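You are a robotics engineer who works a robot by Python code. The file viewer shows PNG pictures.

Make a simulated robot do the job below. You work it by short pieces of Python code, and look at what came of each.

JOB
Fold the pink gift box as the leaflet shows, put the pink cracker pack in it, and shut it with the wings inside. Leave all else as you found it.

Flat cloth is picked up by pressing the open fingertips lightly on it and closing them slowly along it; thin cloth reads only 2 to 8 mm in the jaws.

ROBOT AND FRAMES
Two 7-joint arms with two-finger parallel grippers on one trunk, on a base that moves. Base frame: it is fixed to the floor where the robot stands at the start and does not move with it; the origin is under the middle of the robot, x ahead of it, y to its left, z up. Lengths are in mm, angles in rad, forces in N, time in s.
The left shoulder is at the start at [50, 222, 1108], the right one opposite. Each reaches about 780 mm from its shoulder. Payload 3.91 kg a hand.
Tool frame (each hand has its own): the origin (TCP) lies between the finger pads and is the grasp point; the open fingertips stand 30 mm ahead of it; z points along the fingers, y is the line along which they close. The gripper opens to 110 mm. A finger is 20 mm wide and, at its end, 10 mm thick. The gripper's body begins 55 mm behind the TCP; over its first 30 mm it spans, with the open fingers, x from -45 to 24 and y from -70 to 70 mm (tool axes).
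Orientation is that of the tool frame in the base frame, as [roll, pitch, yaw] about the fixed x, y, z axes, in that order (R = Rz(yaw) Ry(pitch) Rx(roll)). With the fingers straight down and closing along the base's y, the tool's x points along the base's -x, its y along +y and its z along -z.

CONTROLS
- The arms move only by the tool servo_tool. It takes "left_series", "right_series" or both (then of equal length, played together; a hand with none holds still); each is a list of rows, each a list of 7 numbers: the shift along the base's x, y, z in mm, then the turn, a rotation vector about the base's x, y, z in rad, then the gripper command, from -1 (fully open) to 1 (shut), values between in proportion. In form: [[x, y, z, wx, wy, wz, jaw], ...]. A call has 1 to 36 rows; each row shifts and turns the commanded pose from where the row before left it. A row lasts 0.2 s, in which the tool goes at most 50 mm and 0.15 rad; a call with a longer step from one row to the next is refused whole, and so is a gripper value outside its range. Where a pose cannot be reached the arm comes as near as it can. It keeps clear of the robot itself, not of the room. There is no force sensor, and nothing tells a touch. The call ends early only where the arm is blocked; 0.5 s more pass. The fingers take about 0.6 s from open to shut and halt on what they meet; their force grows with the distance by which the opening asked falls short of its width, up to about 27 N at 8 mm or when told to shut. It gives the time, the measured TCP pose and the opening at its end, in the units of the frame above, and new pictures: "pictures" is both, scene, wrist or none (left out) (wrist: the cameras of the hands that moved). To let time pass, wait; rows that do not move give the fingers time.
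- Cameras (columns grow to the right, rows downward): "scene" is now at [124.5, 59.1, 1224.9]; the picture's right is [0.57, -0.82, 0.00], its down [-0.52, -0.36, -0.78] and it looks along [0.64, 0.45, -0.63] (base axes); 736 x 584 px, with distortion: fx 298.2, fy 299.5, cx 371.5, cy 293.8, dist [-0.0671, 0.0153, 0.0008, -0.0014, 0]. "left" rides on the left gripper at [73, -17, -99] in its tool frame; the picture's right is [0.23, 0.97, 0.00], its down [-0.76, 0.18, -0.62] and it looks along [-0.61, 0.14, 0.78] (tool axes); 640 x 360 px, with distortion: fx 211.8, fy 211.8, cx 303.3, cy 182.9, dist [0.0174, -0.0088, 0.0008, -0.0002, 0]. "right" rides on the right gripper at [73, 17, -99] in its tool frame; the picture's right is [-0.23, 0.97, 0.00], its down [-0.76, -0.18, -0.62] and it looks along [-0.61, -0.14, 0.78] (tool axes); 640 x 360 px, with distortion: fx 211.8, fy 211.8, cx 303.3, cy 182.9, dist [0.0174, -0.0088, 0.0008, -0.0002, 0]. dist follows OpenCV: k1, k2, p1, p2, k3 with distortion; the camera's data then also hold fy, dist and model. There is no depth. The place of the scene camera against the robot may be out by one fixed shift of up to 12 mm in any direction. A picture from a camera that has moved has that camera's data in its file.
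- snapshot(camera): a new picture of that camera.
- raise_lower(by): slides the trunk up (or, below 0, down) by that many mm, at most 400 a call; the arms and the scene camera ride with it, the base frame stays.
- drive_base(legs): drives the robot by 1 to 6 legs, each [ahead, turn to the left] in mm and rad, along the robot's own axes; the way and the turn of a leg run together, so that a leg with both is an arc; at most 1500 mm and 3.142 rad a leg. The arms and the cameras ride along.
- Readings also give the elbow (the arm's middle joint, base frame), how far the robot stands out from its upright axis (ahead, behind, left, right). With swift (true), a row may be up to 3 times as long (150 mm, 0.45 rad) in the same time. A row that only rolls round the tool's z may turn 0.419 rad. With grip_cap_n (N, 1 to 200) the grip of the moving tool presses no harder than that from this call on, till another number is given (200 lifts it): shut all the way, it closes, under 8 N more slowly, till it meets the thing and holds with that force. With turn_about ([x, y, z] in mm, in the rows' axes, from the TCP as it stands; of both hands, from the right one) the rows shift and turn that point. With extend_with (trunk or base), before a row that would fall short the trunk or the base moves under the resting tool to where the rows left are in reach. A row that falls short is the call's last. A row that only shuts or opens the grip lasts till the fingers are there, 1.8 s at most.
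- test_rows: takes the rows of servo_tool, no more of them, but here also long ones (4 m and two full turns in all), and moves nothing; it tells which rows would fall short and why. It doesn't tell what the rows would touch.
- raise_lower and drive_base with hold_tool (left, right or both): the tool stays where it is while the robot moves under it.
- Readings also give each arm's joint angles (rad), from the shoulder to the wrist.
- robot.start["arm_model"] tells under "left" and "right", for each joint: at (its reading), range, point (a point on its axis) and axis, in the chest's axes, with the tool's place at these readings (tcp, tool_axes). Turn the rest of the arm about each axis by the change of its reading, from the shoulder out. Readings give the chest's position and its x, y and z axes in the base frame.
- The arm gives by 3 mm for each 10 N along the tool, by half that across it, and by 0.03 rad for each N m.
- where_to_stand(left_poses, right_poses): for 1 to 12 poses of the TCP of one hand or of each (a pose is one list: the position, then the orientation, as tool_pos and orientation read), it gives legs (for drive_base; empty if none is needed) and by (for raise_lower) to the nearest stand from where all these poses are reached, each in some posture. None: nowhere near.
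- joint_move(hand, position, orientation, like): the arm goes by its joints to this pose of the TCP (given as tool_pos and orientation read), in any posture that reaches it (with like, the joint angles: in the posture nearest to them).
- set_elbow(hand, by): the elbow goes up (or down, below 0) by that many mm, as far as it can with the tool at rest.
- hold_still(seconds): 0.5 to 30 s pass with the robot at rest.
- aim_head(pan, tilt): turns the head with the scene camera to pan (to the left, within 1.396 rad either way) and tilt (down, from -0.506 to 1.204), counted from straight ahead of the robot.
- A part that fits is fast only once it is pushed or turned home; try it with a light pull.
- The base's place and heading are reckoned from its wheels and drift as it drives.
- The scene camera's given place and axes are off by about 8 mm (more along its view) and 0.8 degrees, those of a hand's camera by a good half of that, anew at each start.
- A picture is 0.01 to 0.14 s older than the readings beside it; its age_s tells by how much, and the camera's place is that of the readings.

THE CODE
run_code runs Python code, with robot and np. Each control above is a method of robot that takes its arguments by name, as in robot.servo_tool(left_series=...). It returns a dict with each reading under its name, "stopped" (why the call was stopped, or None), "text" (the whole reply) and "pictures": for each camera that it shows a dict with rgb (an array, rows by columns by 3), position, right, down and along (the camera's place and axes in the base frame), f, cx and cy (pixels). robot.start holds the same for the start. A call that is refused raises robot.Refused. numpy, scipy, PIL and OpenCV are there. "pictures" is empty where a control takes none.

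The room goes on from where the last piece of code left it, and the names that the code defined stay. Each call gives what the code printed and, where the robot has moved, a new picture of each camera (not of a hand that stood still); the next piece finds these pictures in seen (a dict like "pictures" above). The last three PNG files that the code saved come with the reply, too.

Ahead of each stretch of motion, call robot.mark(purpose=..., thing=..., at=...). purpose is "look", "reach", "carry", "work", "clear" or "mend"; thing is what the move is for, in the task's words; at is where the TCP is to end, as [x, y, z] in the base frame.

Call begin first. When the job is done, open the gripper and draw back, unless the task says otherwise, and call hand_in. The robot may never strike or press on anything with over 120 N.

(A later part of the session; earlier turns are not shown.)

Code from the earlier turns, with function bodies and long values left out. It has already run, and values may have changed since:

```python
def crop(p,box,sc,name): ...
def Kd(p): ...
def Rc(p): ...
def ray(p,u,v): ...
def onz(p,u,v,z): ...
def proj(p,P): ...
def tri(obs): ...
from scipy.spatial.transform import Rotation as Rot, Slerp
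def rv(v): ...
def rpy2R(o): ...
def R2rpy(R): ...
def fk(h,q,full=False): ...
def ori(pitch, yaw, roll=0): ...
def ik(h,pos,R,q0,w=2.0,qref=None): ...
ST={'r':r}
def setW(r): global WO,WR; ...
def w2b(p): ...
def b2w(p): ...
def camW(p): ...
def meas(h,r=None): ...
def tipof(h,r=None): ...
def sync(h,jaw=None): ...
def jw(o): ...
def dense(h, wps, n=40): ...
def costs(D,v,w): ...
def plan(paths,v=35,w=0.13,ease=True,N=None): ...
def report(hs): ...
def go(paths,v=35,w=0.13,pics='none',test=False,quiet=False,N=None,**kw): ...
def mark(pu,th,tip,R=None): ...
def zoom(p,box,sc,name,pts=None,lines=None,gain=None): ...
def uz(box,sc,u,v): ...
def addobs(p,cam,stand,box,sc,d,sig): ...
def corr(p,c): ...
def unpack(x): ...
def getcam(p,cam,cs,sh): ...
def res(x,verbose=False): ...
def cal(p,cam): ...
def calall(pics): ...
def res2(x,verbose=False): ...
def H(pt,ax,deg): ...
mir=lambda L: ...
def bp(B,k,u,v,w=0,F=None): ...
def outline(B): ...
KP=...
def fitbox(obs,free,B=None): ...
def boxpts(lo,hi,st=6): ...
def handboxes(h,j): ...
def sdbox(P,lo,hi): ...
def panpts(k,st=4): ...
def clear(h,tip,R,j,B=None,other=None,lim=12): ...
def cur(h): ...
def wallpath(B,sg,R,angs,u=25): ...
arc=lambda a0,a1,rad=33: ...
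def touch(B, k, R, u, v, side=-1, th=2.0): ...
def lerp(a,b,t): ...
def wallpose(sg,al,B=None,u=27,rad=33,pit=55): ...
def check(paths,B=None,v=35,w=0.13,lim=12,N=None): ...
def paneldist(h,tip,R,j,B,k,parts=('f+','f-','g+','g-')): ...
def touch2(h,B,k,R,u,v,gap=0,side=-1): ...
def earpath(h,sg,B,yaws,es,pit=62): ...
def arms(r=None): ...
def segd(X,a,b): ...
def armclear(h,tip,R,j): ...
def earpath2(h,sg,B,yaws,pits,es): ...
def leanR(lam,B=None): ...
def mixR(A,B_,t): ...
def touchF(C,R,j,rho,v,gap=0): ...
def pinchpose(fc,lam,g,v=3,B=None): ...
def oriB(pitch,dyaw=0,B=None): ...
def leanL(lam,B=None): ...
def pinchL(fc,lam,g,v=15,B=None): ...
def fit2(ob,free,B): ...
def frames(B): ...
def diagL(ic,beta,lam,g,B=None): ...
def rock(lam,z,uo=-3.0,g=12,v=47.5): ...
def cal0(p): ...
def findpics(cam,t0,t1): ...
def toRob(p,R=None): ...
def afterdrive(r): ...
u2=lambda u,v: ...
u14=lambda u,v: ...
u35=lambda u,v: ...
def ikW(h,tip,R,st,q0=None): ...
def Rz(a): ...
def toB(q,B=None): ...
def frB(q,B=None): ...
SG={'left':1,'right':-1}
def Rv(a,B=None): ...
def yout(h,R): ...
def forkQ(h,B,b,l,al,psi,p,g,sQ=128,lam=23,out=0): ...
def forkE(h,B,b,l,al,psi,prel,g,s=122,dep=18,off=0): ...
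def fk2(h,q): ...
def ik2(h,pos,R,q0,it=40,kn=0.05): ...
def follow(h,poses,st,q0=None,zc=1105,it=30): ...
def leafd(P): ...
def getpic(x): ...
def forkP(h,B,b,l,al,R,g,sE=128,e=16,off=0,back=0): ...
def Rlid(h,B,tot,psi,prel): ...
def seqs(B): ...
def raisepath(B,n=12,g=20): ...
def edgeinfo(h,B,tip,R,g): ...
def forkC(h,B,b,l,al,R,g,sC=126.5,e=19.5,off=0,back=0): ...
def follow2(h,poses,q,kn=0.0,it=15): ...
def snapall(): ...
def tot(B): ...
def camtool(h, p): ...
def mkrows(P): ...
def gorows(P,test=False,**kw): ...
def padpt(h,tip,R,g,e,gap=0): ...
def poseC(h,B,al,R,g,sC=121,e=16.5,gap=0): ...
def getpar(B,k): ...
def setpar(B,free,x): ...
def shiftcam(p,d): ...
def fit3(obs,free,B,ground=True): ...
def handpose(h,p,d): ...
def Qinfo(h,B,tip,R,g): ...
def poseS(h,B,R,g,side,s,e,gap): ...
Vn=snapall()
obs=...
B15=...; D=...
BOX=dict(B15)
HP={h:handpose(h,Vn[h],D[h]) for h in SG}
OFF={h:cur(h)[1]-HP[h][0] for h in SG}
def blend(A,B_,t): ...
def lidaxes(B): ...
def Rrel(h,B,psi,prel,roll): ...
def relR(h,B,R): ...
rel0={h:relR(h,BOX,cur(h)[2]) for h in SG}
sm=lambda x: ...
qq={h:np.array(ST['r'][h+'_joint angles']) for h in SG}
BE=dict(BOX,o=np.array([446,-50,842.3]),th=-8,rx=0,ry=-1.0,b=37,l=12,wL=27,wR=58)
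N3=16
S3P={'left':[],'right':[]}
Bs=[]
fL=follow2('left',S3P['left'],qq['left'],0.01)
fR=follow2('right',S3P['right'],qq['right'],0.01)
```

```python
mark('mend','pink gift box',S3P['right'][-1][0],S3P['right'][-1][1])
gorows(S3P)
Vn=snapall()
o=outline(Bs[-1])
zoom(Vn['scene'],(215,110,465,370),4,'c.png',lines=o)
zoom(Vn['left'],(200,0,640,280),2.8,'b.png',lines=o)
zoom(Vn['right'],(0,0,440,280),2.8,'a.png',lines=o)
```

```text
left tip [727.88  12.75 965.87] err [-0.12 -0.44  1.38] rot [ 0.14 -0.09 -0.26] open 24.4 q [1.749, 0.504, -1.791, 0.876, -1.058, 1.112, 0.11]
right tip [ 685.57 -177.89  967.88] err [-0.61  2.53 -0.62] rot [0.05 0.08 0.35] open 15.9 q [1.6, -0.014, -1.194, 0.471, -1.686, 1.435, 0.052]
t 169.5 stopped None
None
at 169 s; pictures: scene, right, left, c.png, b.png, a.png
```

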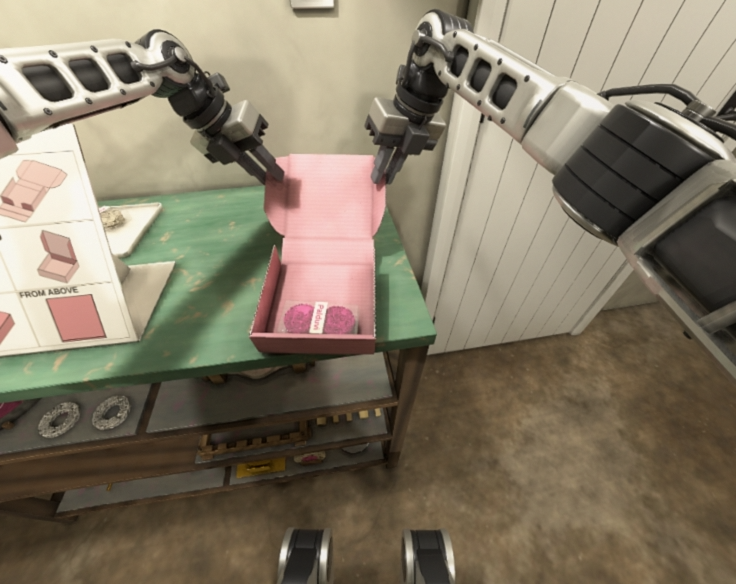

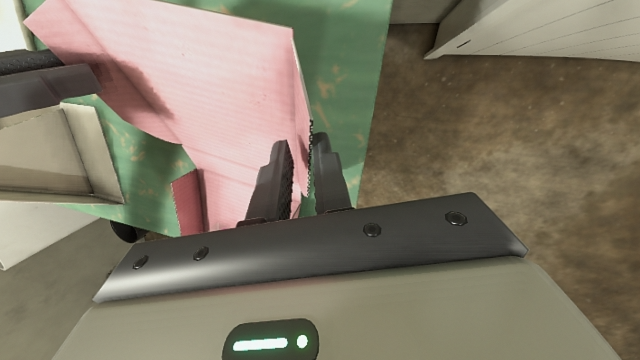

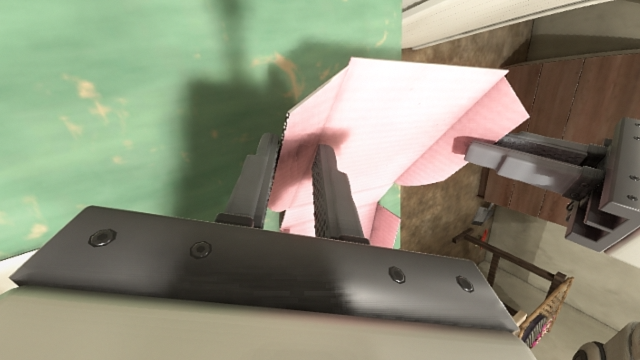

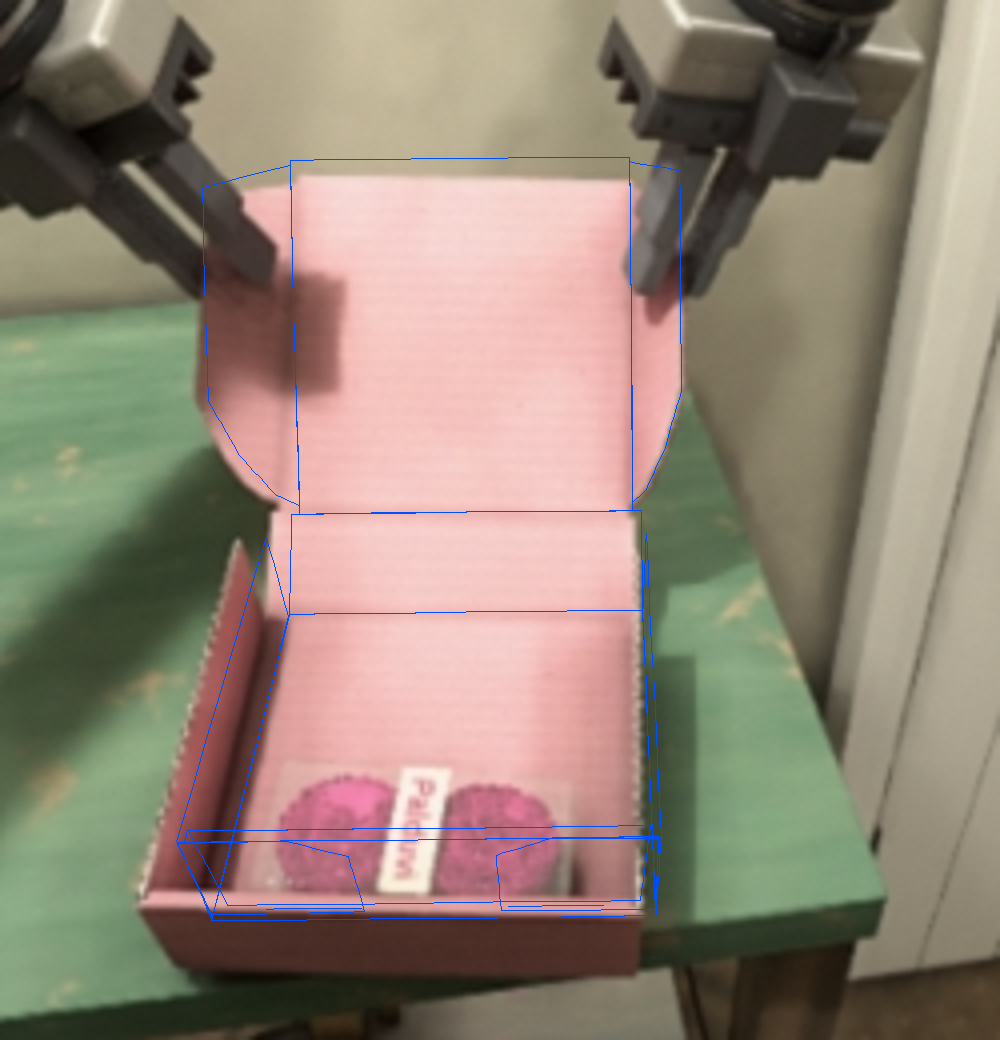

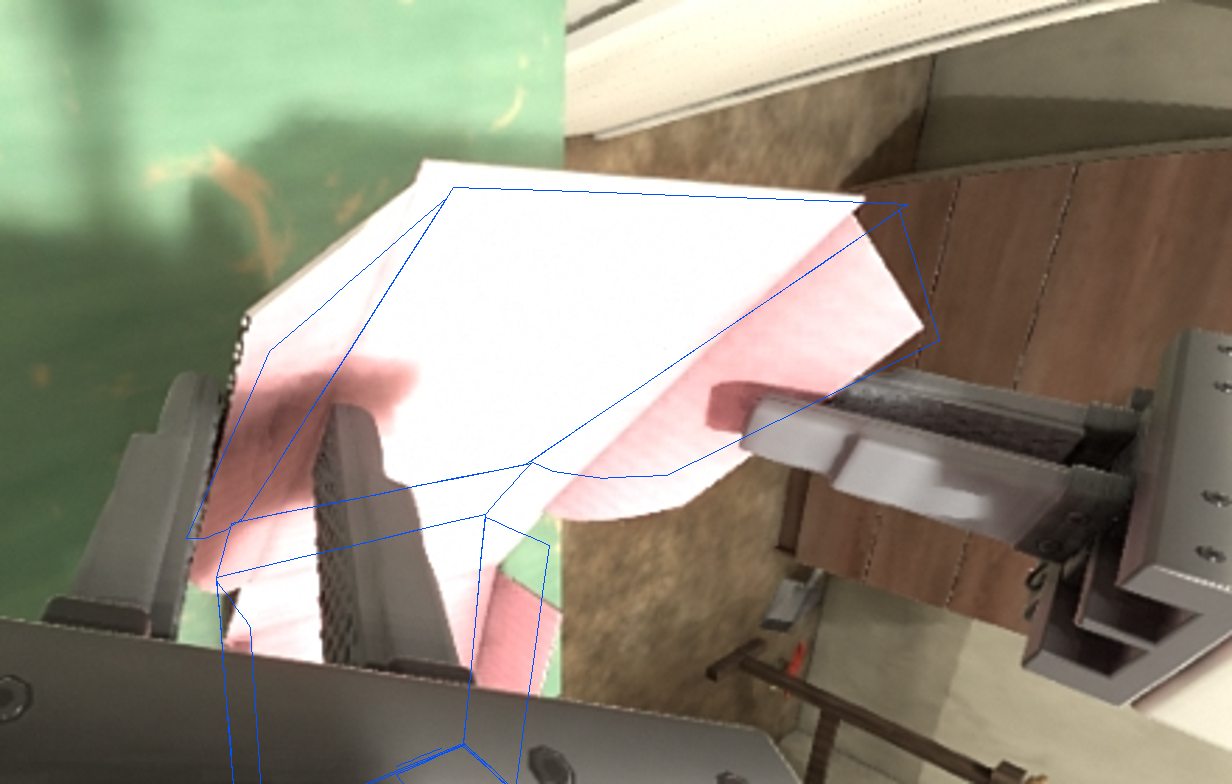

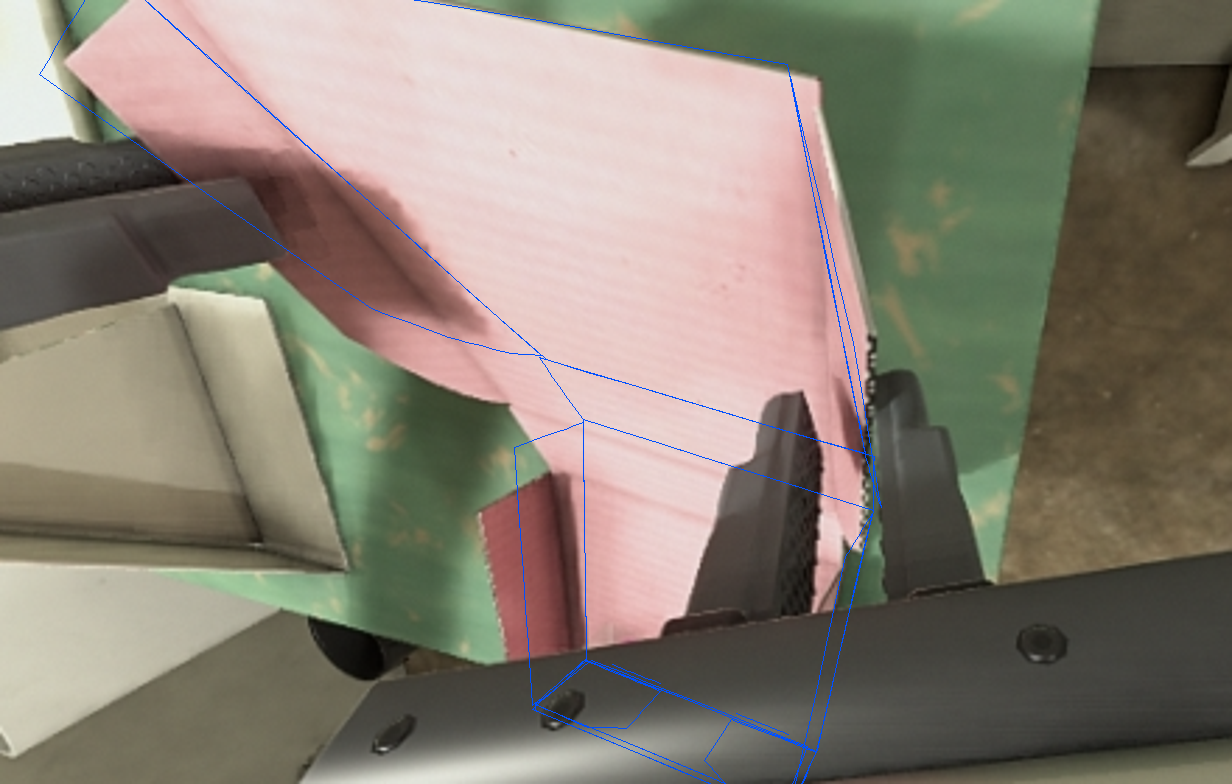

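```python
zoom(Vn['scene'],(240,140,410,365),4.6,'c.png')
zoom(Vn['left'],(250,40,550,260),4,'b.png')
zoom(Vn['right'],(10,0,350,250),3.6,'a.png')
```

```text
at 169 s; pictures: c.png, b.png, a.png
```

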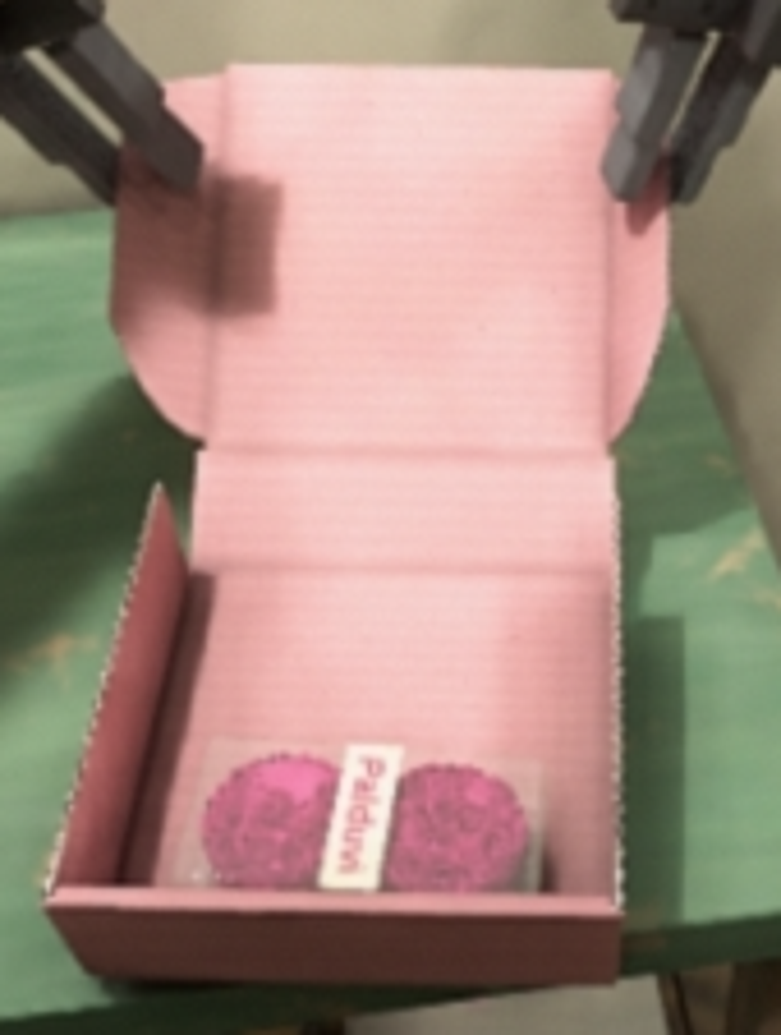

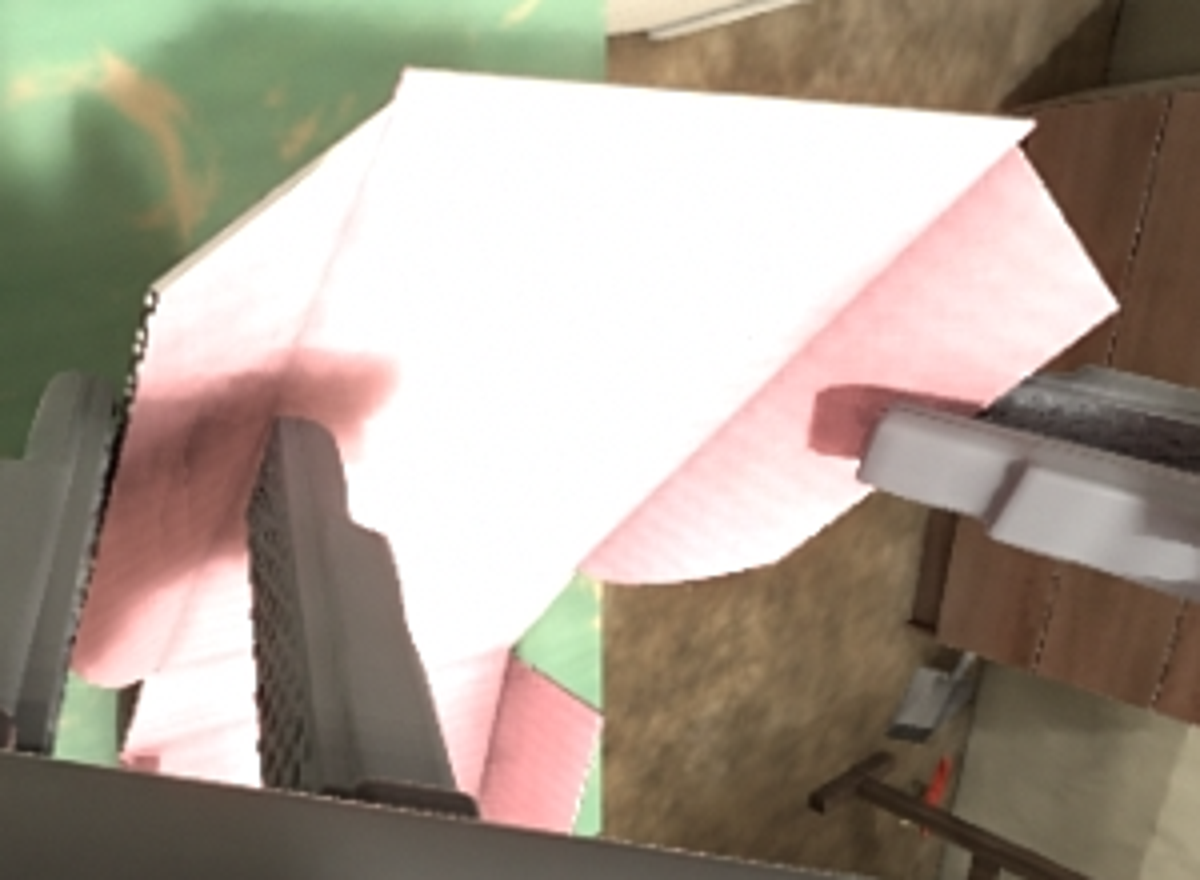

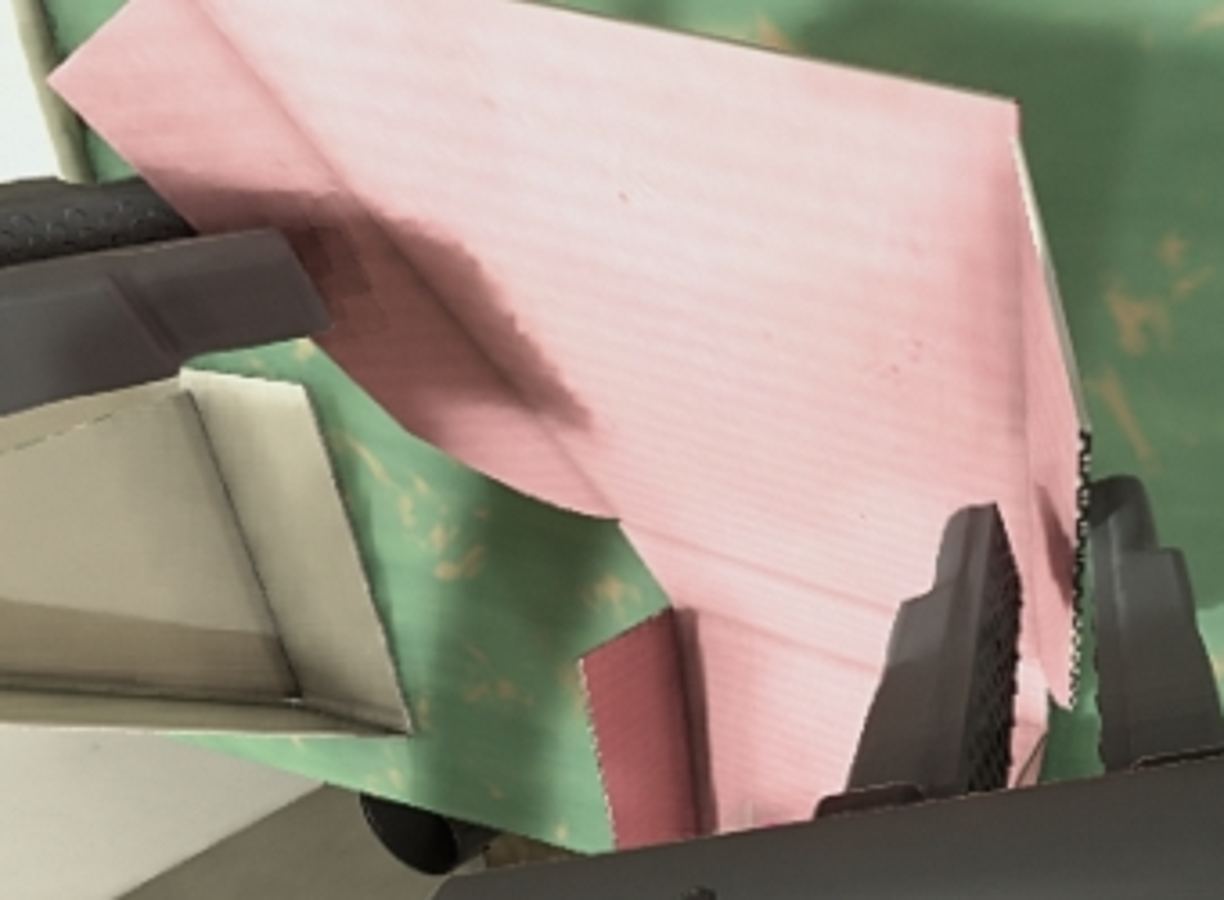

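```python
obs=[('scene',Vn['scene'],(240,140),4.6,{'lBL':(229,65),'lBR':(614,71),'wL2':(110,320),'wR2':(667,318),'sLB':(160,482),'fTL':(44,907),'fTR':(623,916),'cL':(86,971),'cR':(615,984),'bTR':(614,459),'bTL':(198,451)}),
     ('left',Vn['left'],(250,40),4,{'lBL':(404,70),'lBR':(1035,122),'wL':(152,294),'wR':(1119,307),'wR2':(775,563),'sRB':(603,717),'bBR':(511,649)}),
     ('right',Vn['right'],(10,0),3.6,{'lBR':(1018,102),'wL':(48,80),'wR':(1085,433),'wL2':(411,433),'wR2':(1071,708),'sLB':(580,660),'bBL':(672,607)})]
def state(obs,B0_,ground=False,free=['x','y','z','th','rx','ry','b','l','wL','wR']):
    Bn,D=fit3(obs,free,B0_,ground=ground); HP={}
    for h in SG:
        if h not in D: continue
        g=ST['r'][h+'_opening']; t,R=handpose(h,Vn[h],D[h]); HP[h]=(t,R)
        print(h,np.round(t-cur(h)[1],1),{k:[float(x) for x in v.values()] for k,v in edgeinfo(h,Bn,t,R,g).items()},{k:float(v) for k,v in Qinfo(h,Bn,t,R,g).items()},np.round(relR(h,Bn,R),1))
    print({k:np.round(bp(Bn,*KP[k])).tolist() for k in ['cL','cR','bBL','bBR']},'lid %.1f'%tot(Bn))
    return Bn,HP
B16,HP=state(obs,dict(BE,b=28,l=9,ry=-5,o=BE['o']-[25,0,0]))
```

```text
scene wR2 [-0.1 -2. ]
left wR2 [-1.3 -1.6]
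right lBR [0.3 2.2]
{'x': '424.3±1.1', 'y': '-38.8±1.1', 'z': '841.6±1.4', 'th': '-9.1±0.1', 'rx': '0.9±0.2', 'ry': '-7.7±0.4', 'b': '20.5±1.4', 'l': '10.9±1.5', 'wL': '25.5±1.0', 'wR': '58.3±0.8'} rms 0.95
{'left': [-1.5, -2.2, -1.5], 'right': [0.8, 1.4, -0.3], 'scene': [0.3, 0.3, 0.8]}
left [-1.6 -2.4 -0.2] {-10: [99.3, 12.0, -2.6], 0: [109.8, 15.0, -2.2], 10: [120.2, 18.0, -1.7]} {'s': 115.1, 'lam': 26.0, 'w': -10.3} [26.4 16.8 -2.6]
right [ 0.4  4.4 -0.9] {-10: [99.8, 13.2, 4.7], 0: [111.1, 18.0, 2.6], 10: [122.5, 22.9, 0.4]} {'s': 112.7, 'lam': 20.5, 'w': -5.5} [ 20.3  25.4 -12.2]
{'cL': [438.0, 45.0, 843.0], 'cR': [411.0, -123.0, 840.0], 'bBL': [605.0, 17.0, 866.0], 'bBR': [579.0, -149.0, 863.0]} lid 39.1
at 169 s; pictures: none, as the robot has not moved
```

```python
BOX=dict(B16); OFF={h:cur(h)[1]-HP[h][0] for h in SG}
rel0={h:relR(h,BOX,cur(h)[2]) for h in SG}; print(rel0)
def mk3(psiL,psiR,gamL,gamR,Tend=100,thE=-9):
    P={'left':[],'right':[]}; Bs=[]
    #   t   gL   aL   gR  tr
    sch=[(0.3,24,25.5,15,0.25),(0.65,24,25.5,15,0.5),(1,19,26,15,0.75),(1,14.5,31,11.5,0.9),(1,10,41,8,1),(1,6,51,4.5,1),(1,2,None,2,1),(1,2,None,2,1)]
    for t,gL,aL,gR,tr in sch:
        aL=90-psiL if aL is None else min(aL,90-psiL)
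        aR=BOX['wR']+(90-psiR-BOX['wR'])*tr**2
        Bt=dict(BOX,wL=aL,wR=aR)
        RLt=Rrel('left',Bt,rel0['left'][0]+(psiL-rel0['left'][0])*tr,rel0['left'][1]+(gamL-rel0['left'][1])*t,-4 if gL>15 else (-2 if gL>8 else 0))
        RRt=Rrel('right',Bt,rel0['right'][0]+(psiR-rel0['right'][0])*tr,rel0['right'][1]+(gamR-rel0['right'][1])*tr,rel0['right'][2]*(1-tr))
        a=poseS('left',Bt,RLt,gL,-10,99.3,12.0,-2.4); b_=poseS('right',Bt,RRt,gR,10,122.5,22.9,0.4)
        P['left'].append((a[0],a[1],1.0 if gL<3 else (None if gL==24 else jw(gL)))); P['right'].append((b_[0],b_[1],1.0 if gR<3 else (None if gR==15 else jw(gR)))); Bs.append(Bt)
    Bp=Bs[-1]; F0=frames(Bp)['l']
    n0=len(Bs)
    def lidpose(T,zh,xh,th):
        # lid at world angle T with its hinge at height zh and at x=xh
        b=np.degrees(np.arcsin(min(zh,48)/49)); B=dict(Bp,rx=0,ry=0,b=b,l=T-b,th=th,o=np.array([0,0,842.3]))
        hq=bp(B,'l',222,0,0); B['o']=B['o']+[xh-hq[0],h0[1]-hq[1],0]; return B
    h0=bp(Bp,'l',222,0,0); T0=tot(Bp); c0=bp(Bp,'l',335,0,0)
    Ts=[T0+2.5]+list(np.linspace(T0+7,Tend-2.5,12))+[Tend]
    for T in Ts:
        zh=np.interp(T,[T0,52,62,75,90,Tend],[h0[2]-842.3,41,38.5,39.5,40,38.5])
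        xh=np.interp(T,[T0,50,60,70,Tend],[h0[0],h0[0]+15,h0[0]+31,h0[0]+42,h0[0]+47])
        k=(T-T0)/(Tend-T0)
        B=lidpose(T,zh,xh,BOX['th']+(thE-BOX['th'])*k)
        M=frames(B)['l']@np.linalg.inv(F0)
        if k<0.4:   # take out the box's slight roll little by little
            Bq=dict(B,rx=BOX['rx']*(1-k/0.4)); Bq['o']=Bq['o']+bp(B,'l',222,0,0)-bp(Bq,'l',222,0,0); M=frames(Bq)['l']@np.linalg.inv(F0)
        for h in SG:
            t_,R_,j_=P[h][n0-1]; P[h].append((M[:3,:3]@(t_-OFF[h])+M[:3,3]+OFF[h],M[:3,:3]@R_,None))
        Bs.append(B)
    return P,Bs,n0
for args in [(28,28,25,24),(30,34,25,22)]:
    P3,Bs,n0=mk3(*args); print('==',args)
    gorows(P3,test=True)
    for h in SG:
        f=follow2(h,P3[h],np.array(ST['r'][h+'_joint angles']),0.01); print(h,np.round(f[n0-1][0],2),np.round(f[-1][0],2),'e%.1f'%max(x[1] for x in f),min(leafd(x[2]) for x in f))
for a,b_,B in list(zip(P3['left'],P3['right'],Bs))[::2]:
    print(np.round(a[0]),np.round(b_[0]),np.round(B['o']),'%.0f %.0f'%(B['b'],B['l']),{k:v for k,v in clear('right',b_[0]-OFF['right'],b_[1],jw(2),B,('left',a[0],a[1],jw(2)),20).items() if k[0] not in 'fg'})
```

```text
{'left': array([26.44, 16.72, -2.99]), 'right': array([ 19.99,  25.41, -12.08])}
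== (28, 28, 25, 24)
left max step 9.9 mm 0.082 rad
right max step 9.8 mm 0.082 rad
right hand would fall short: row 22 (row 22: joint 5 at its end (1 is at the shoulder); short by 6.0 mm and 0.052 rad; another posture of the arm reaches the last pose; with extend_with the robot looks for a place from which the rows are in reach)
left [ 1.67  0.38 -1.52  0.64 -1.22  1.41 -0.01] [ 0.93  1.02 -1.01  1.95 -2.61  0.54  0.69] e0.0 97
right [ 1.62  0.07 -1.38  0.52 -1.38  1.33  0.16] [ 1.09  0.56 -1.21  1.87 -2.86  0.86  0.96] e32.6 450
== (30, 34, 25, 22)
left max step 9.9 mm 0.082 rad
right max step 9.7 mm 0.082 rad
every row is in reach
left [ 1.66  0.38 -1.51  0.61 -1.2   1.42 -0.05] [ 0.95  1.03 -1.02  1.93 -2.52  0.5   0.6 ] e0.0 91
right [ 1.59  0.13 -1.34  0.57 -1.33  1.29  0.08] [ 1.01  0.59 -1.11  1.84 -2.85  0.7   0.77] e0.0 467
[728.  14. 964.] [ 687. -180.  969.] [424. -39. 842.] 21 11 {}
[727.  15. 962.] [ 687. -178.  970.] [424. -39. 842.] 21 11 {}
[722.  14. 968.] [ 688. -180.  970.] [424. -39. 842.] 21 11 {}
[716.   8. 973.] [ 689. -182.  968.] [424. -39. 842.] 21 11 {}
[716.   8. 975.] [ 689. -182.  970.] [449. -43. 842.] 66 -25 {}
[715.  11. 980.] [ 688. -179.  977.] [456. -42. 842.] 58 -7 {}
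[714.  14. 983.] [ 687. -176.  982.] [467. -41. 842.] 53 7 {}
[708.  17. 987.] [ 681. -173.  987.] [478. -41. 842.] 53 17 {}
[693.  20. 988.] [ 666. -171.  989.] [480. -42. 842.] 54 25 {}
[677.  22. 986.] [ 651. -168.  988.] [482. -42. 842.] 55 34 {}
[662.  25. 981.] [ 636. -165.  983.] [482. -42. 842.] 53 45 {}
at 169 s; pictures: scene
```

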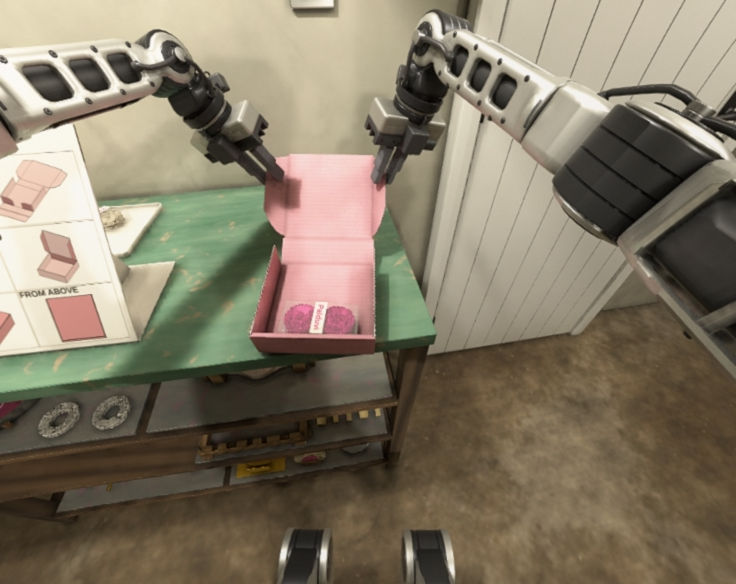

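```python
P3,Bs,n0=mk3(28,30,25,24,Tend=98,thE=-7)
k1=n0+7
print([round(B['b']+B['l']) for B in Bs[n0:]])
mark('work','lid of the pink gift box',P3['right'][k1-1][0],P3['right'][k1-1][1])
gorows({h:P3[h][:k1] for h in SG})
Vn=snapall()
o=outline(Bs[k1-1])
zoom(Vn['scene'],(215,110,465,370),4,'c.png',lines=o)
zoom(Vn['left'],(200,0,640,280),2.8,'b.png',lines=o)
zoom(Vn['right'],(0,0,440,280),2.8,'a.png',lines=o)
```

```text
[42, 46, 51, 55, 60, 64, 69, 73, 78, 82, 87, 91, 96, 98]
left tip [705.97  16.68 989.56] err [-0.32  0.27  3.19] rot [-0.3   0.19  0.1 ] open 0.9 q [1.852, 0.791, -1.892, 1.457, -1.388, 0.66, 0.281]
right tip [ 682.53 -170.27  986.98] err [0.59 1.87 0.41] rot [-0.01 -0.04  0.15] open 1.1 q [1.403, 0.393, -1.206, 1.333, -1.97, 1.0, 0.473]
t 173.6 stopped None
None
at 174 s; pictures: scene, right, left, c.png, b.png, a.png
```

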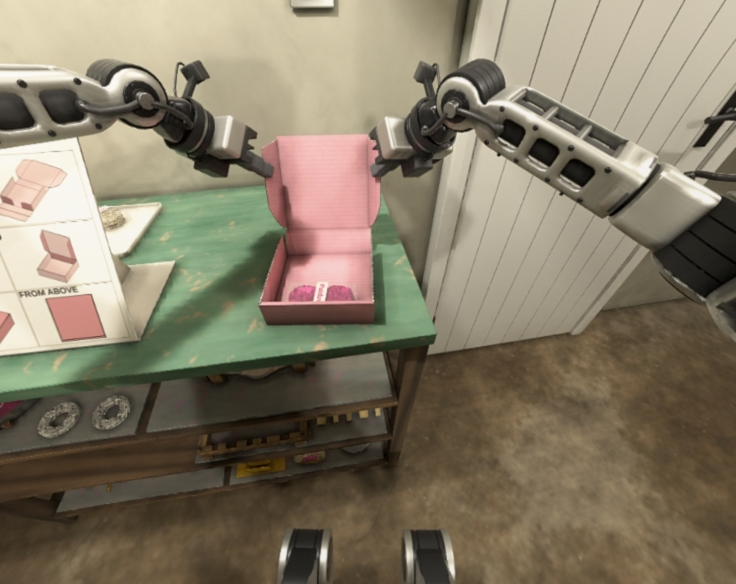

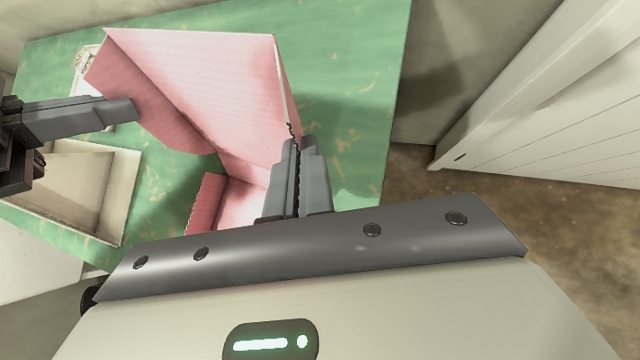

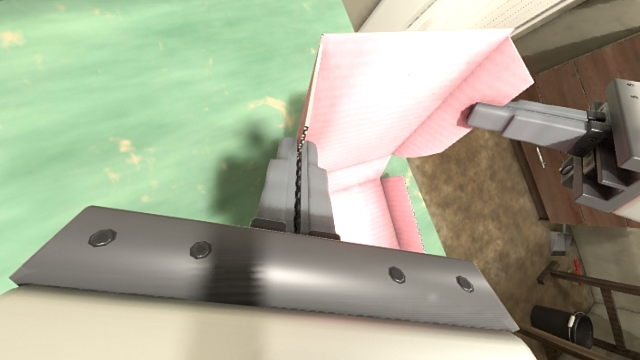

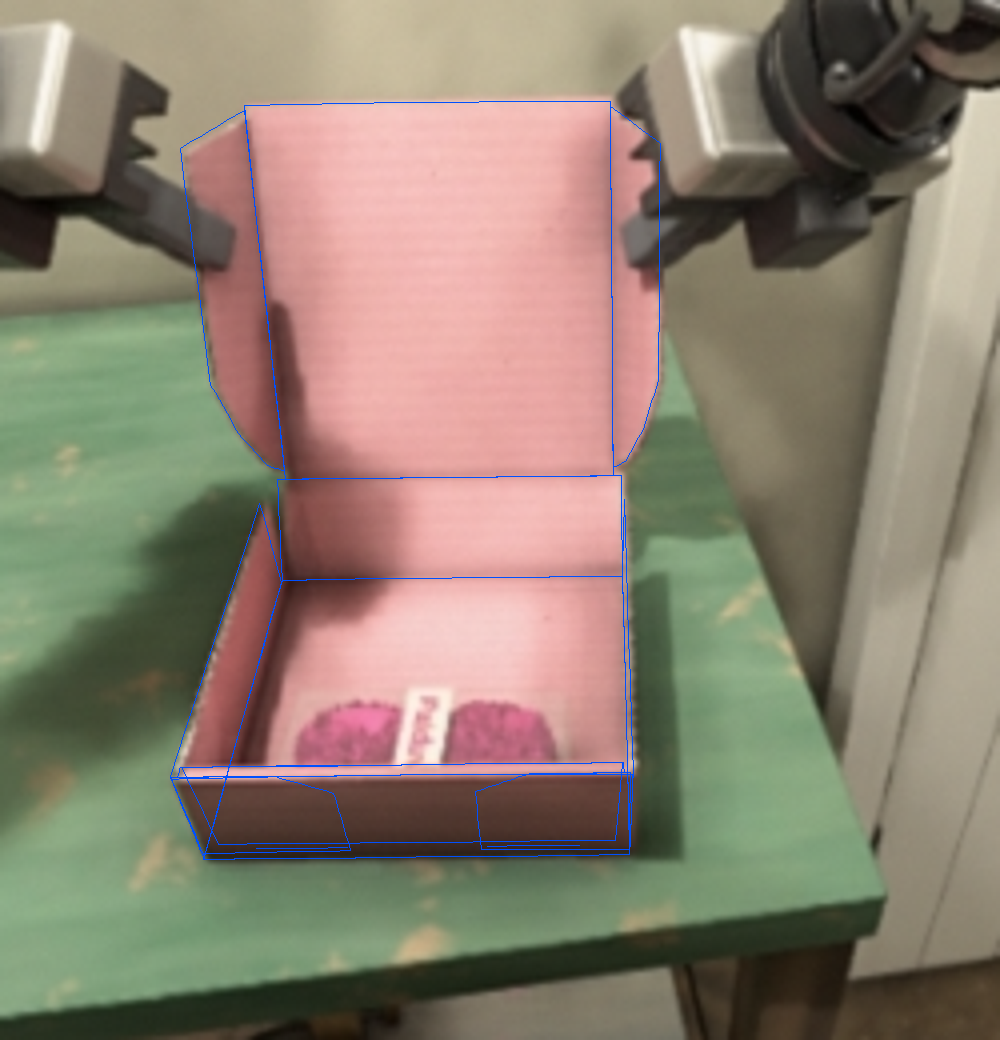

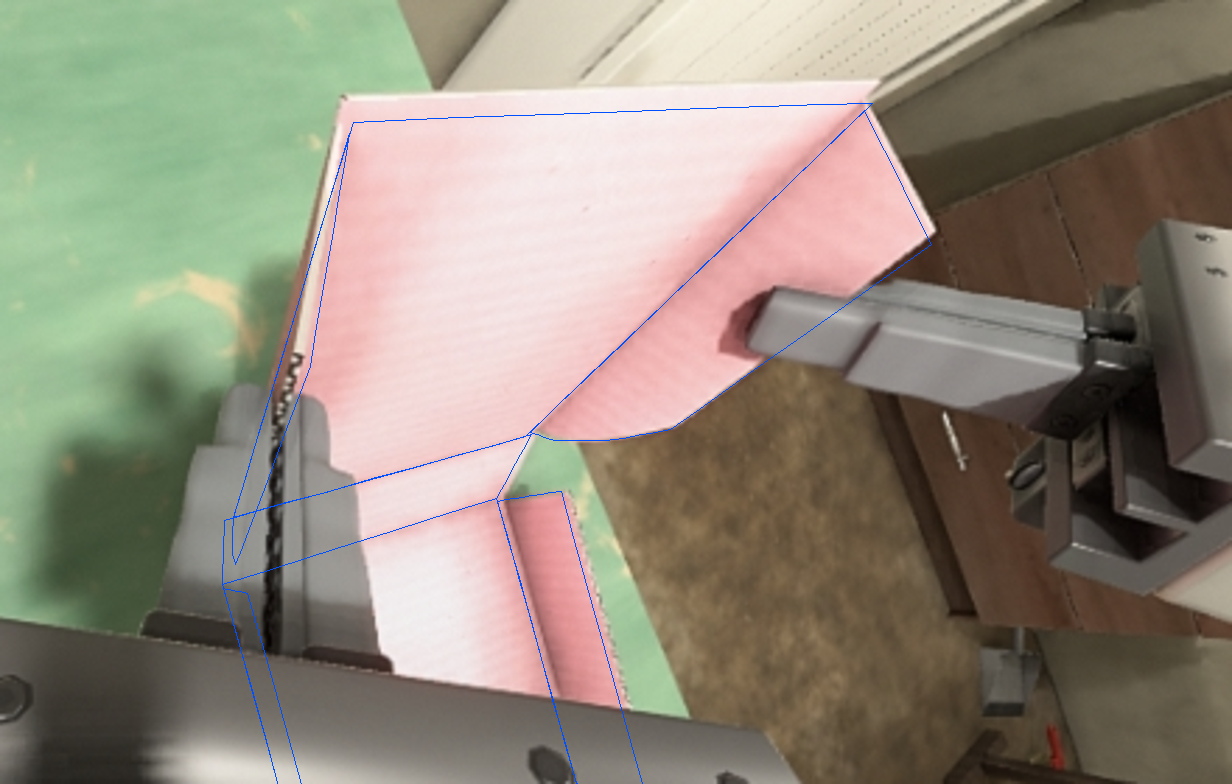

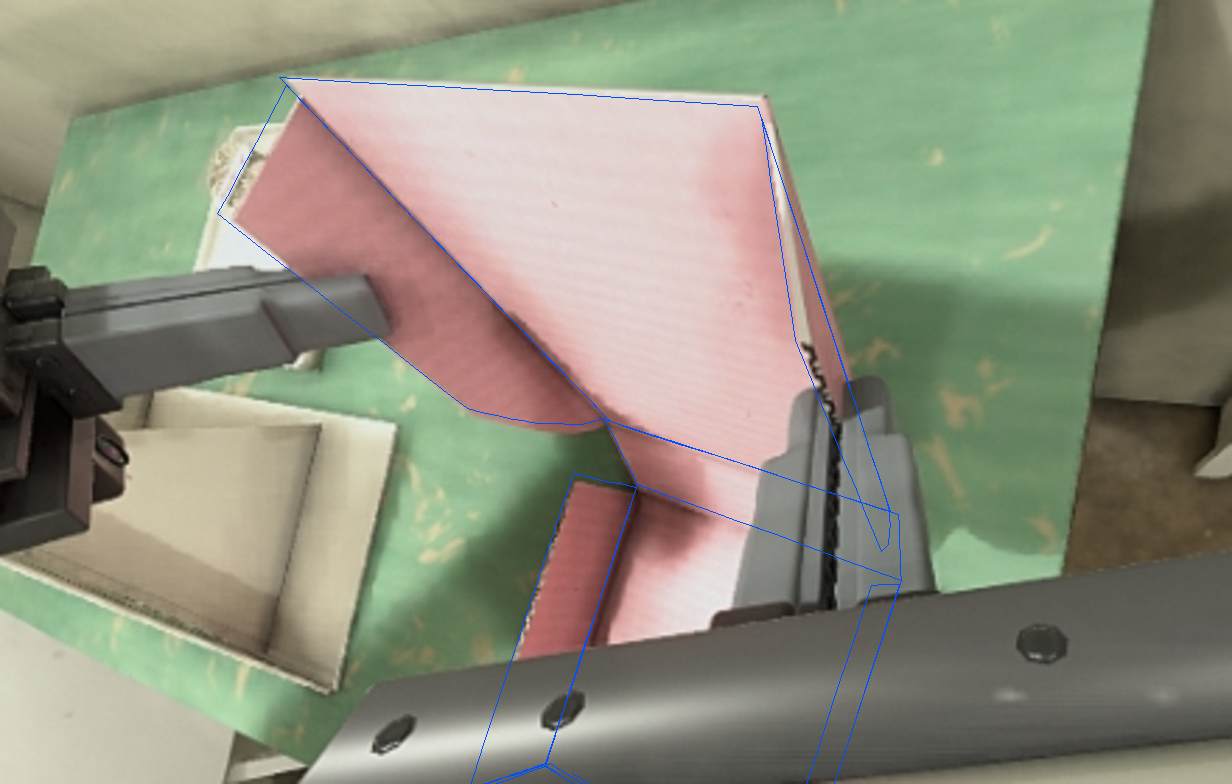

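```python
rest={h:P3[h][k1:] for h in SG}
gorows(rest,test=True)
for h in SG:
    f=follow2(h,rest[h],np.array(ST['r'][h+'_joint angles']),0.0); print(h,np.round(f[-1][0],2),np.round(f[-1][2][3]))
print(np.round(b2w(ST['r']['right_elbow'])),np.round(b2w(ST['r']['left_elbow'])))
```

```text
left max step 9.8 mm 0.078 rad
right max step 9.2 mm 0.078 rad
every row is in reach
left [ 1.53  1.07 -1.72  1.96 -2.86  0.49  1.25] [ 330.  379. 1095.]
right [ 1.13  0.59 -1.22  1.82 -2.8   0.76  0.86] [ 266. -468. 1001.]
[ 317. -421. 1067.] [ 374.  318. 1162.]
at 174 s; pictures: scene
```

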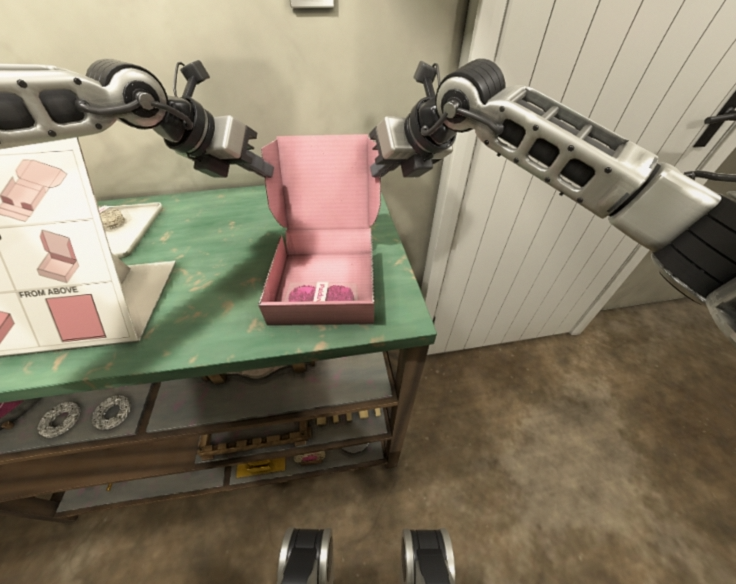

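```python
mark('work','lid of the pink gift box',P3['right'][-1][0],P3['right'][-1][1])
gorows(rest)
Vn=snapall()
o=outline(Bs[-1])
zoom(Vn['scene'],(215,110,465,370),4,'c.png',lines=o)
zoom(Vn['left'],(200,0,640,280),2.8,'b.png',lines=o)
zoom(Vn['right'],(0,0,440,280),2.8,'a.png',lines=o)
```

```text
left tip [658.38  22.78 982.39] err [ 0.21 -0.58  2.19] rot [-0.59 -0.1  -0.12] open 0.9 q [1.496, 1.07, -1.674, 1.96, -2.85, 0.487, 1.229]
right tip [ 636.89 -164.44  982.63] err [-0.06  1.02  0.6 ] rot [-0.12 -0.28  0.18] open 1.1 q [1.11, 0.579, -1.194, 1.822, -2.803, 0.763, 0.84]
t 175.4 stopped None
None
at 175 s; pictures: scene, right, left, c.png, b.png, a.png
```

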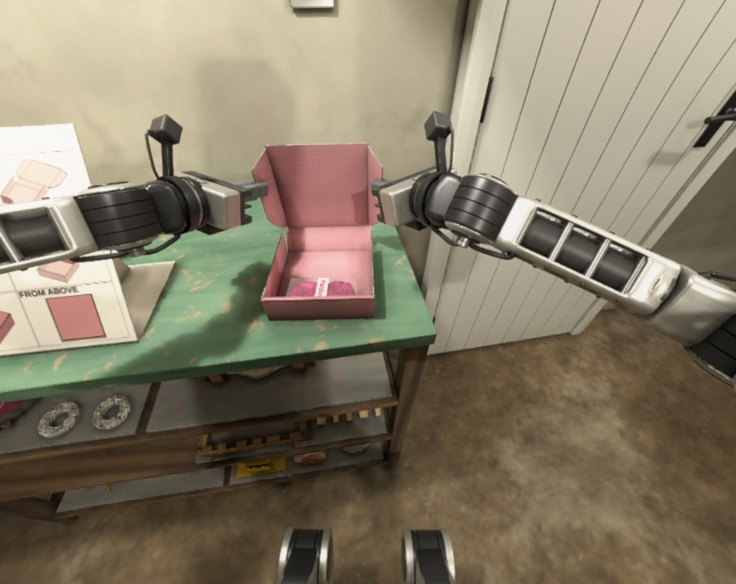

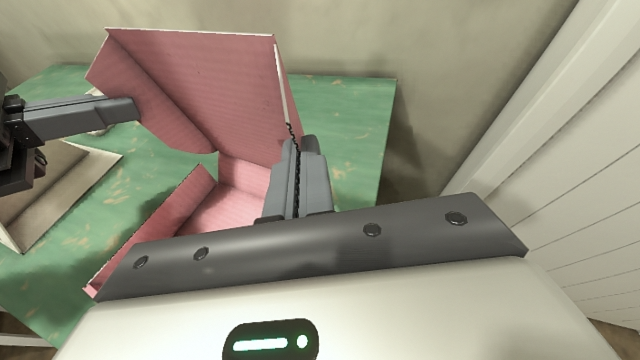

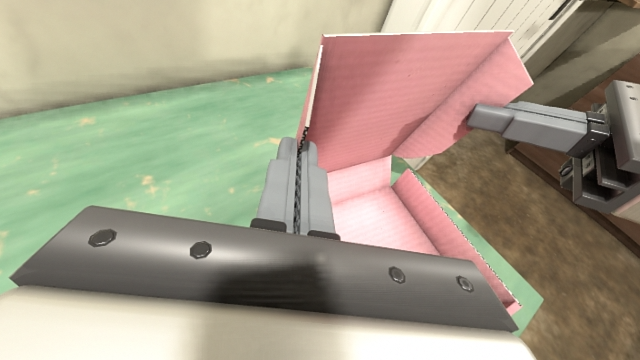

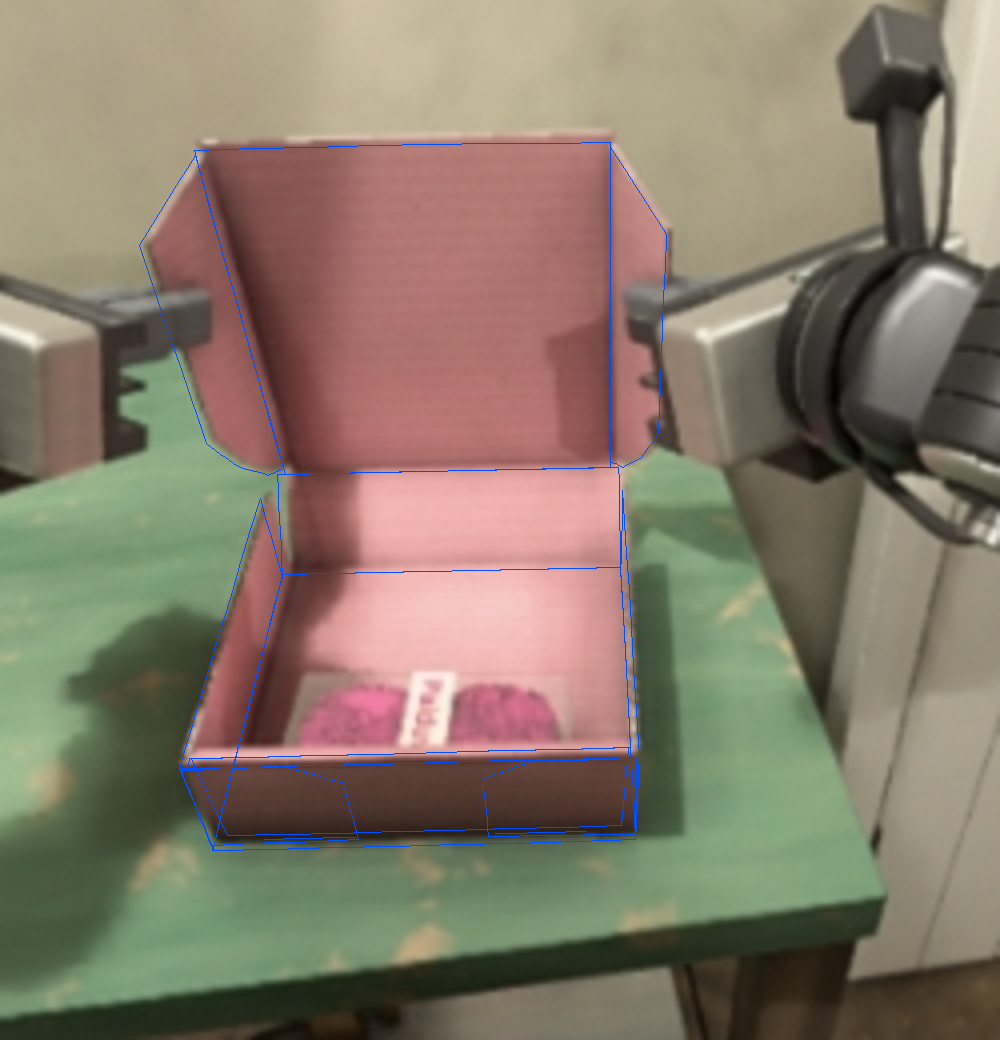

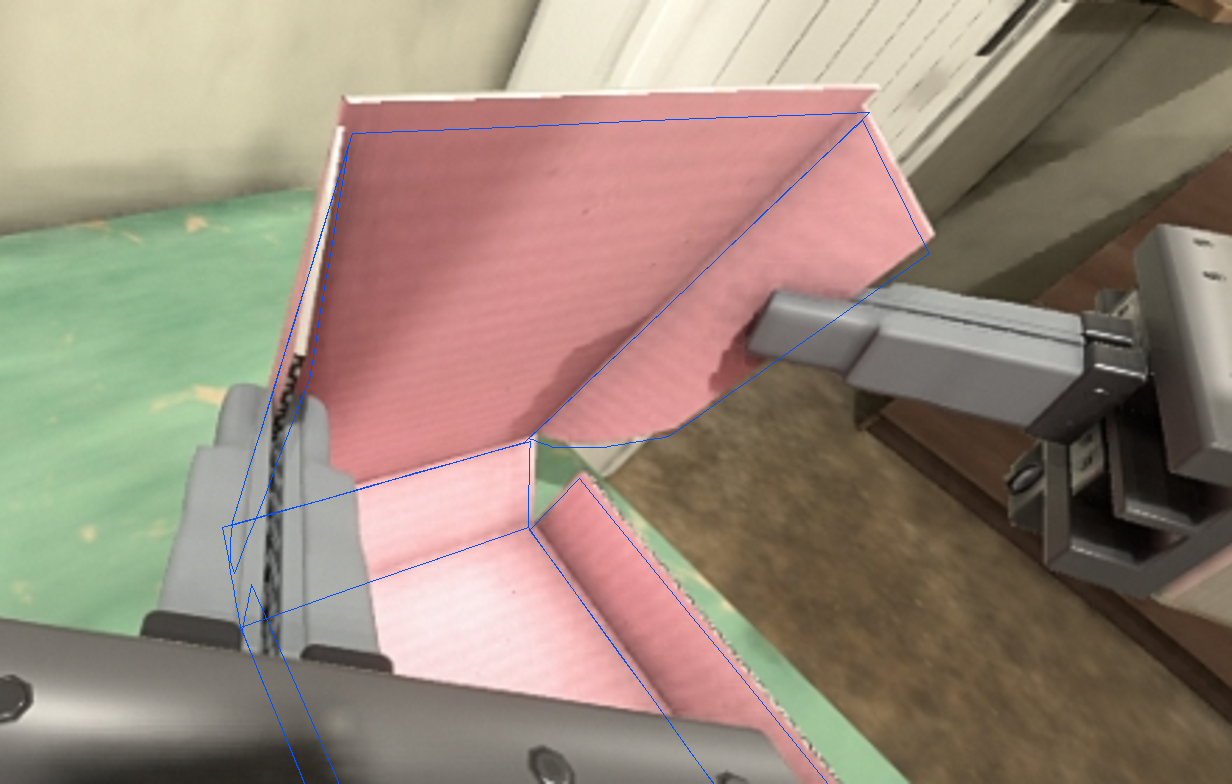

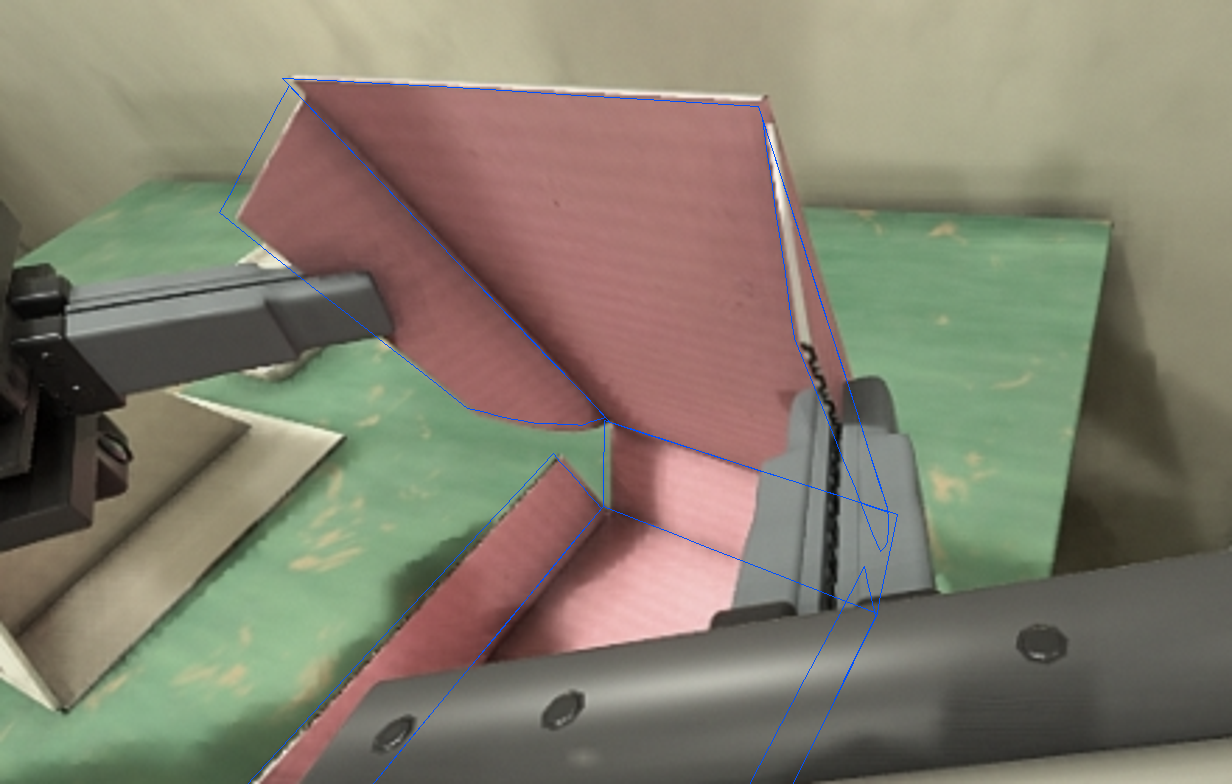

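```python
zoom(Vn['scene'],(240,135,400,330),5,'c.png')
zoom(Vn['left'],(280,20,560,320),3.6,'b.png')
zoom(Vn['right'],(70,15,350,310),3.6,'a.png')
```

```text
at 175 s; pictures: c.png, b.png, a.png
```

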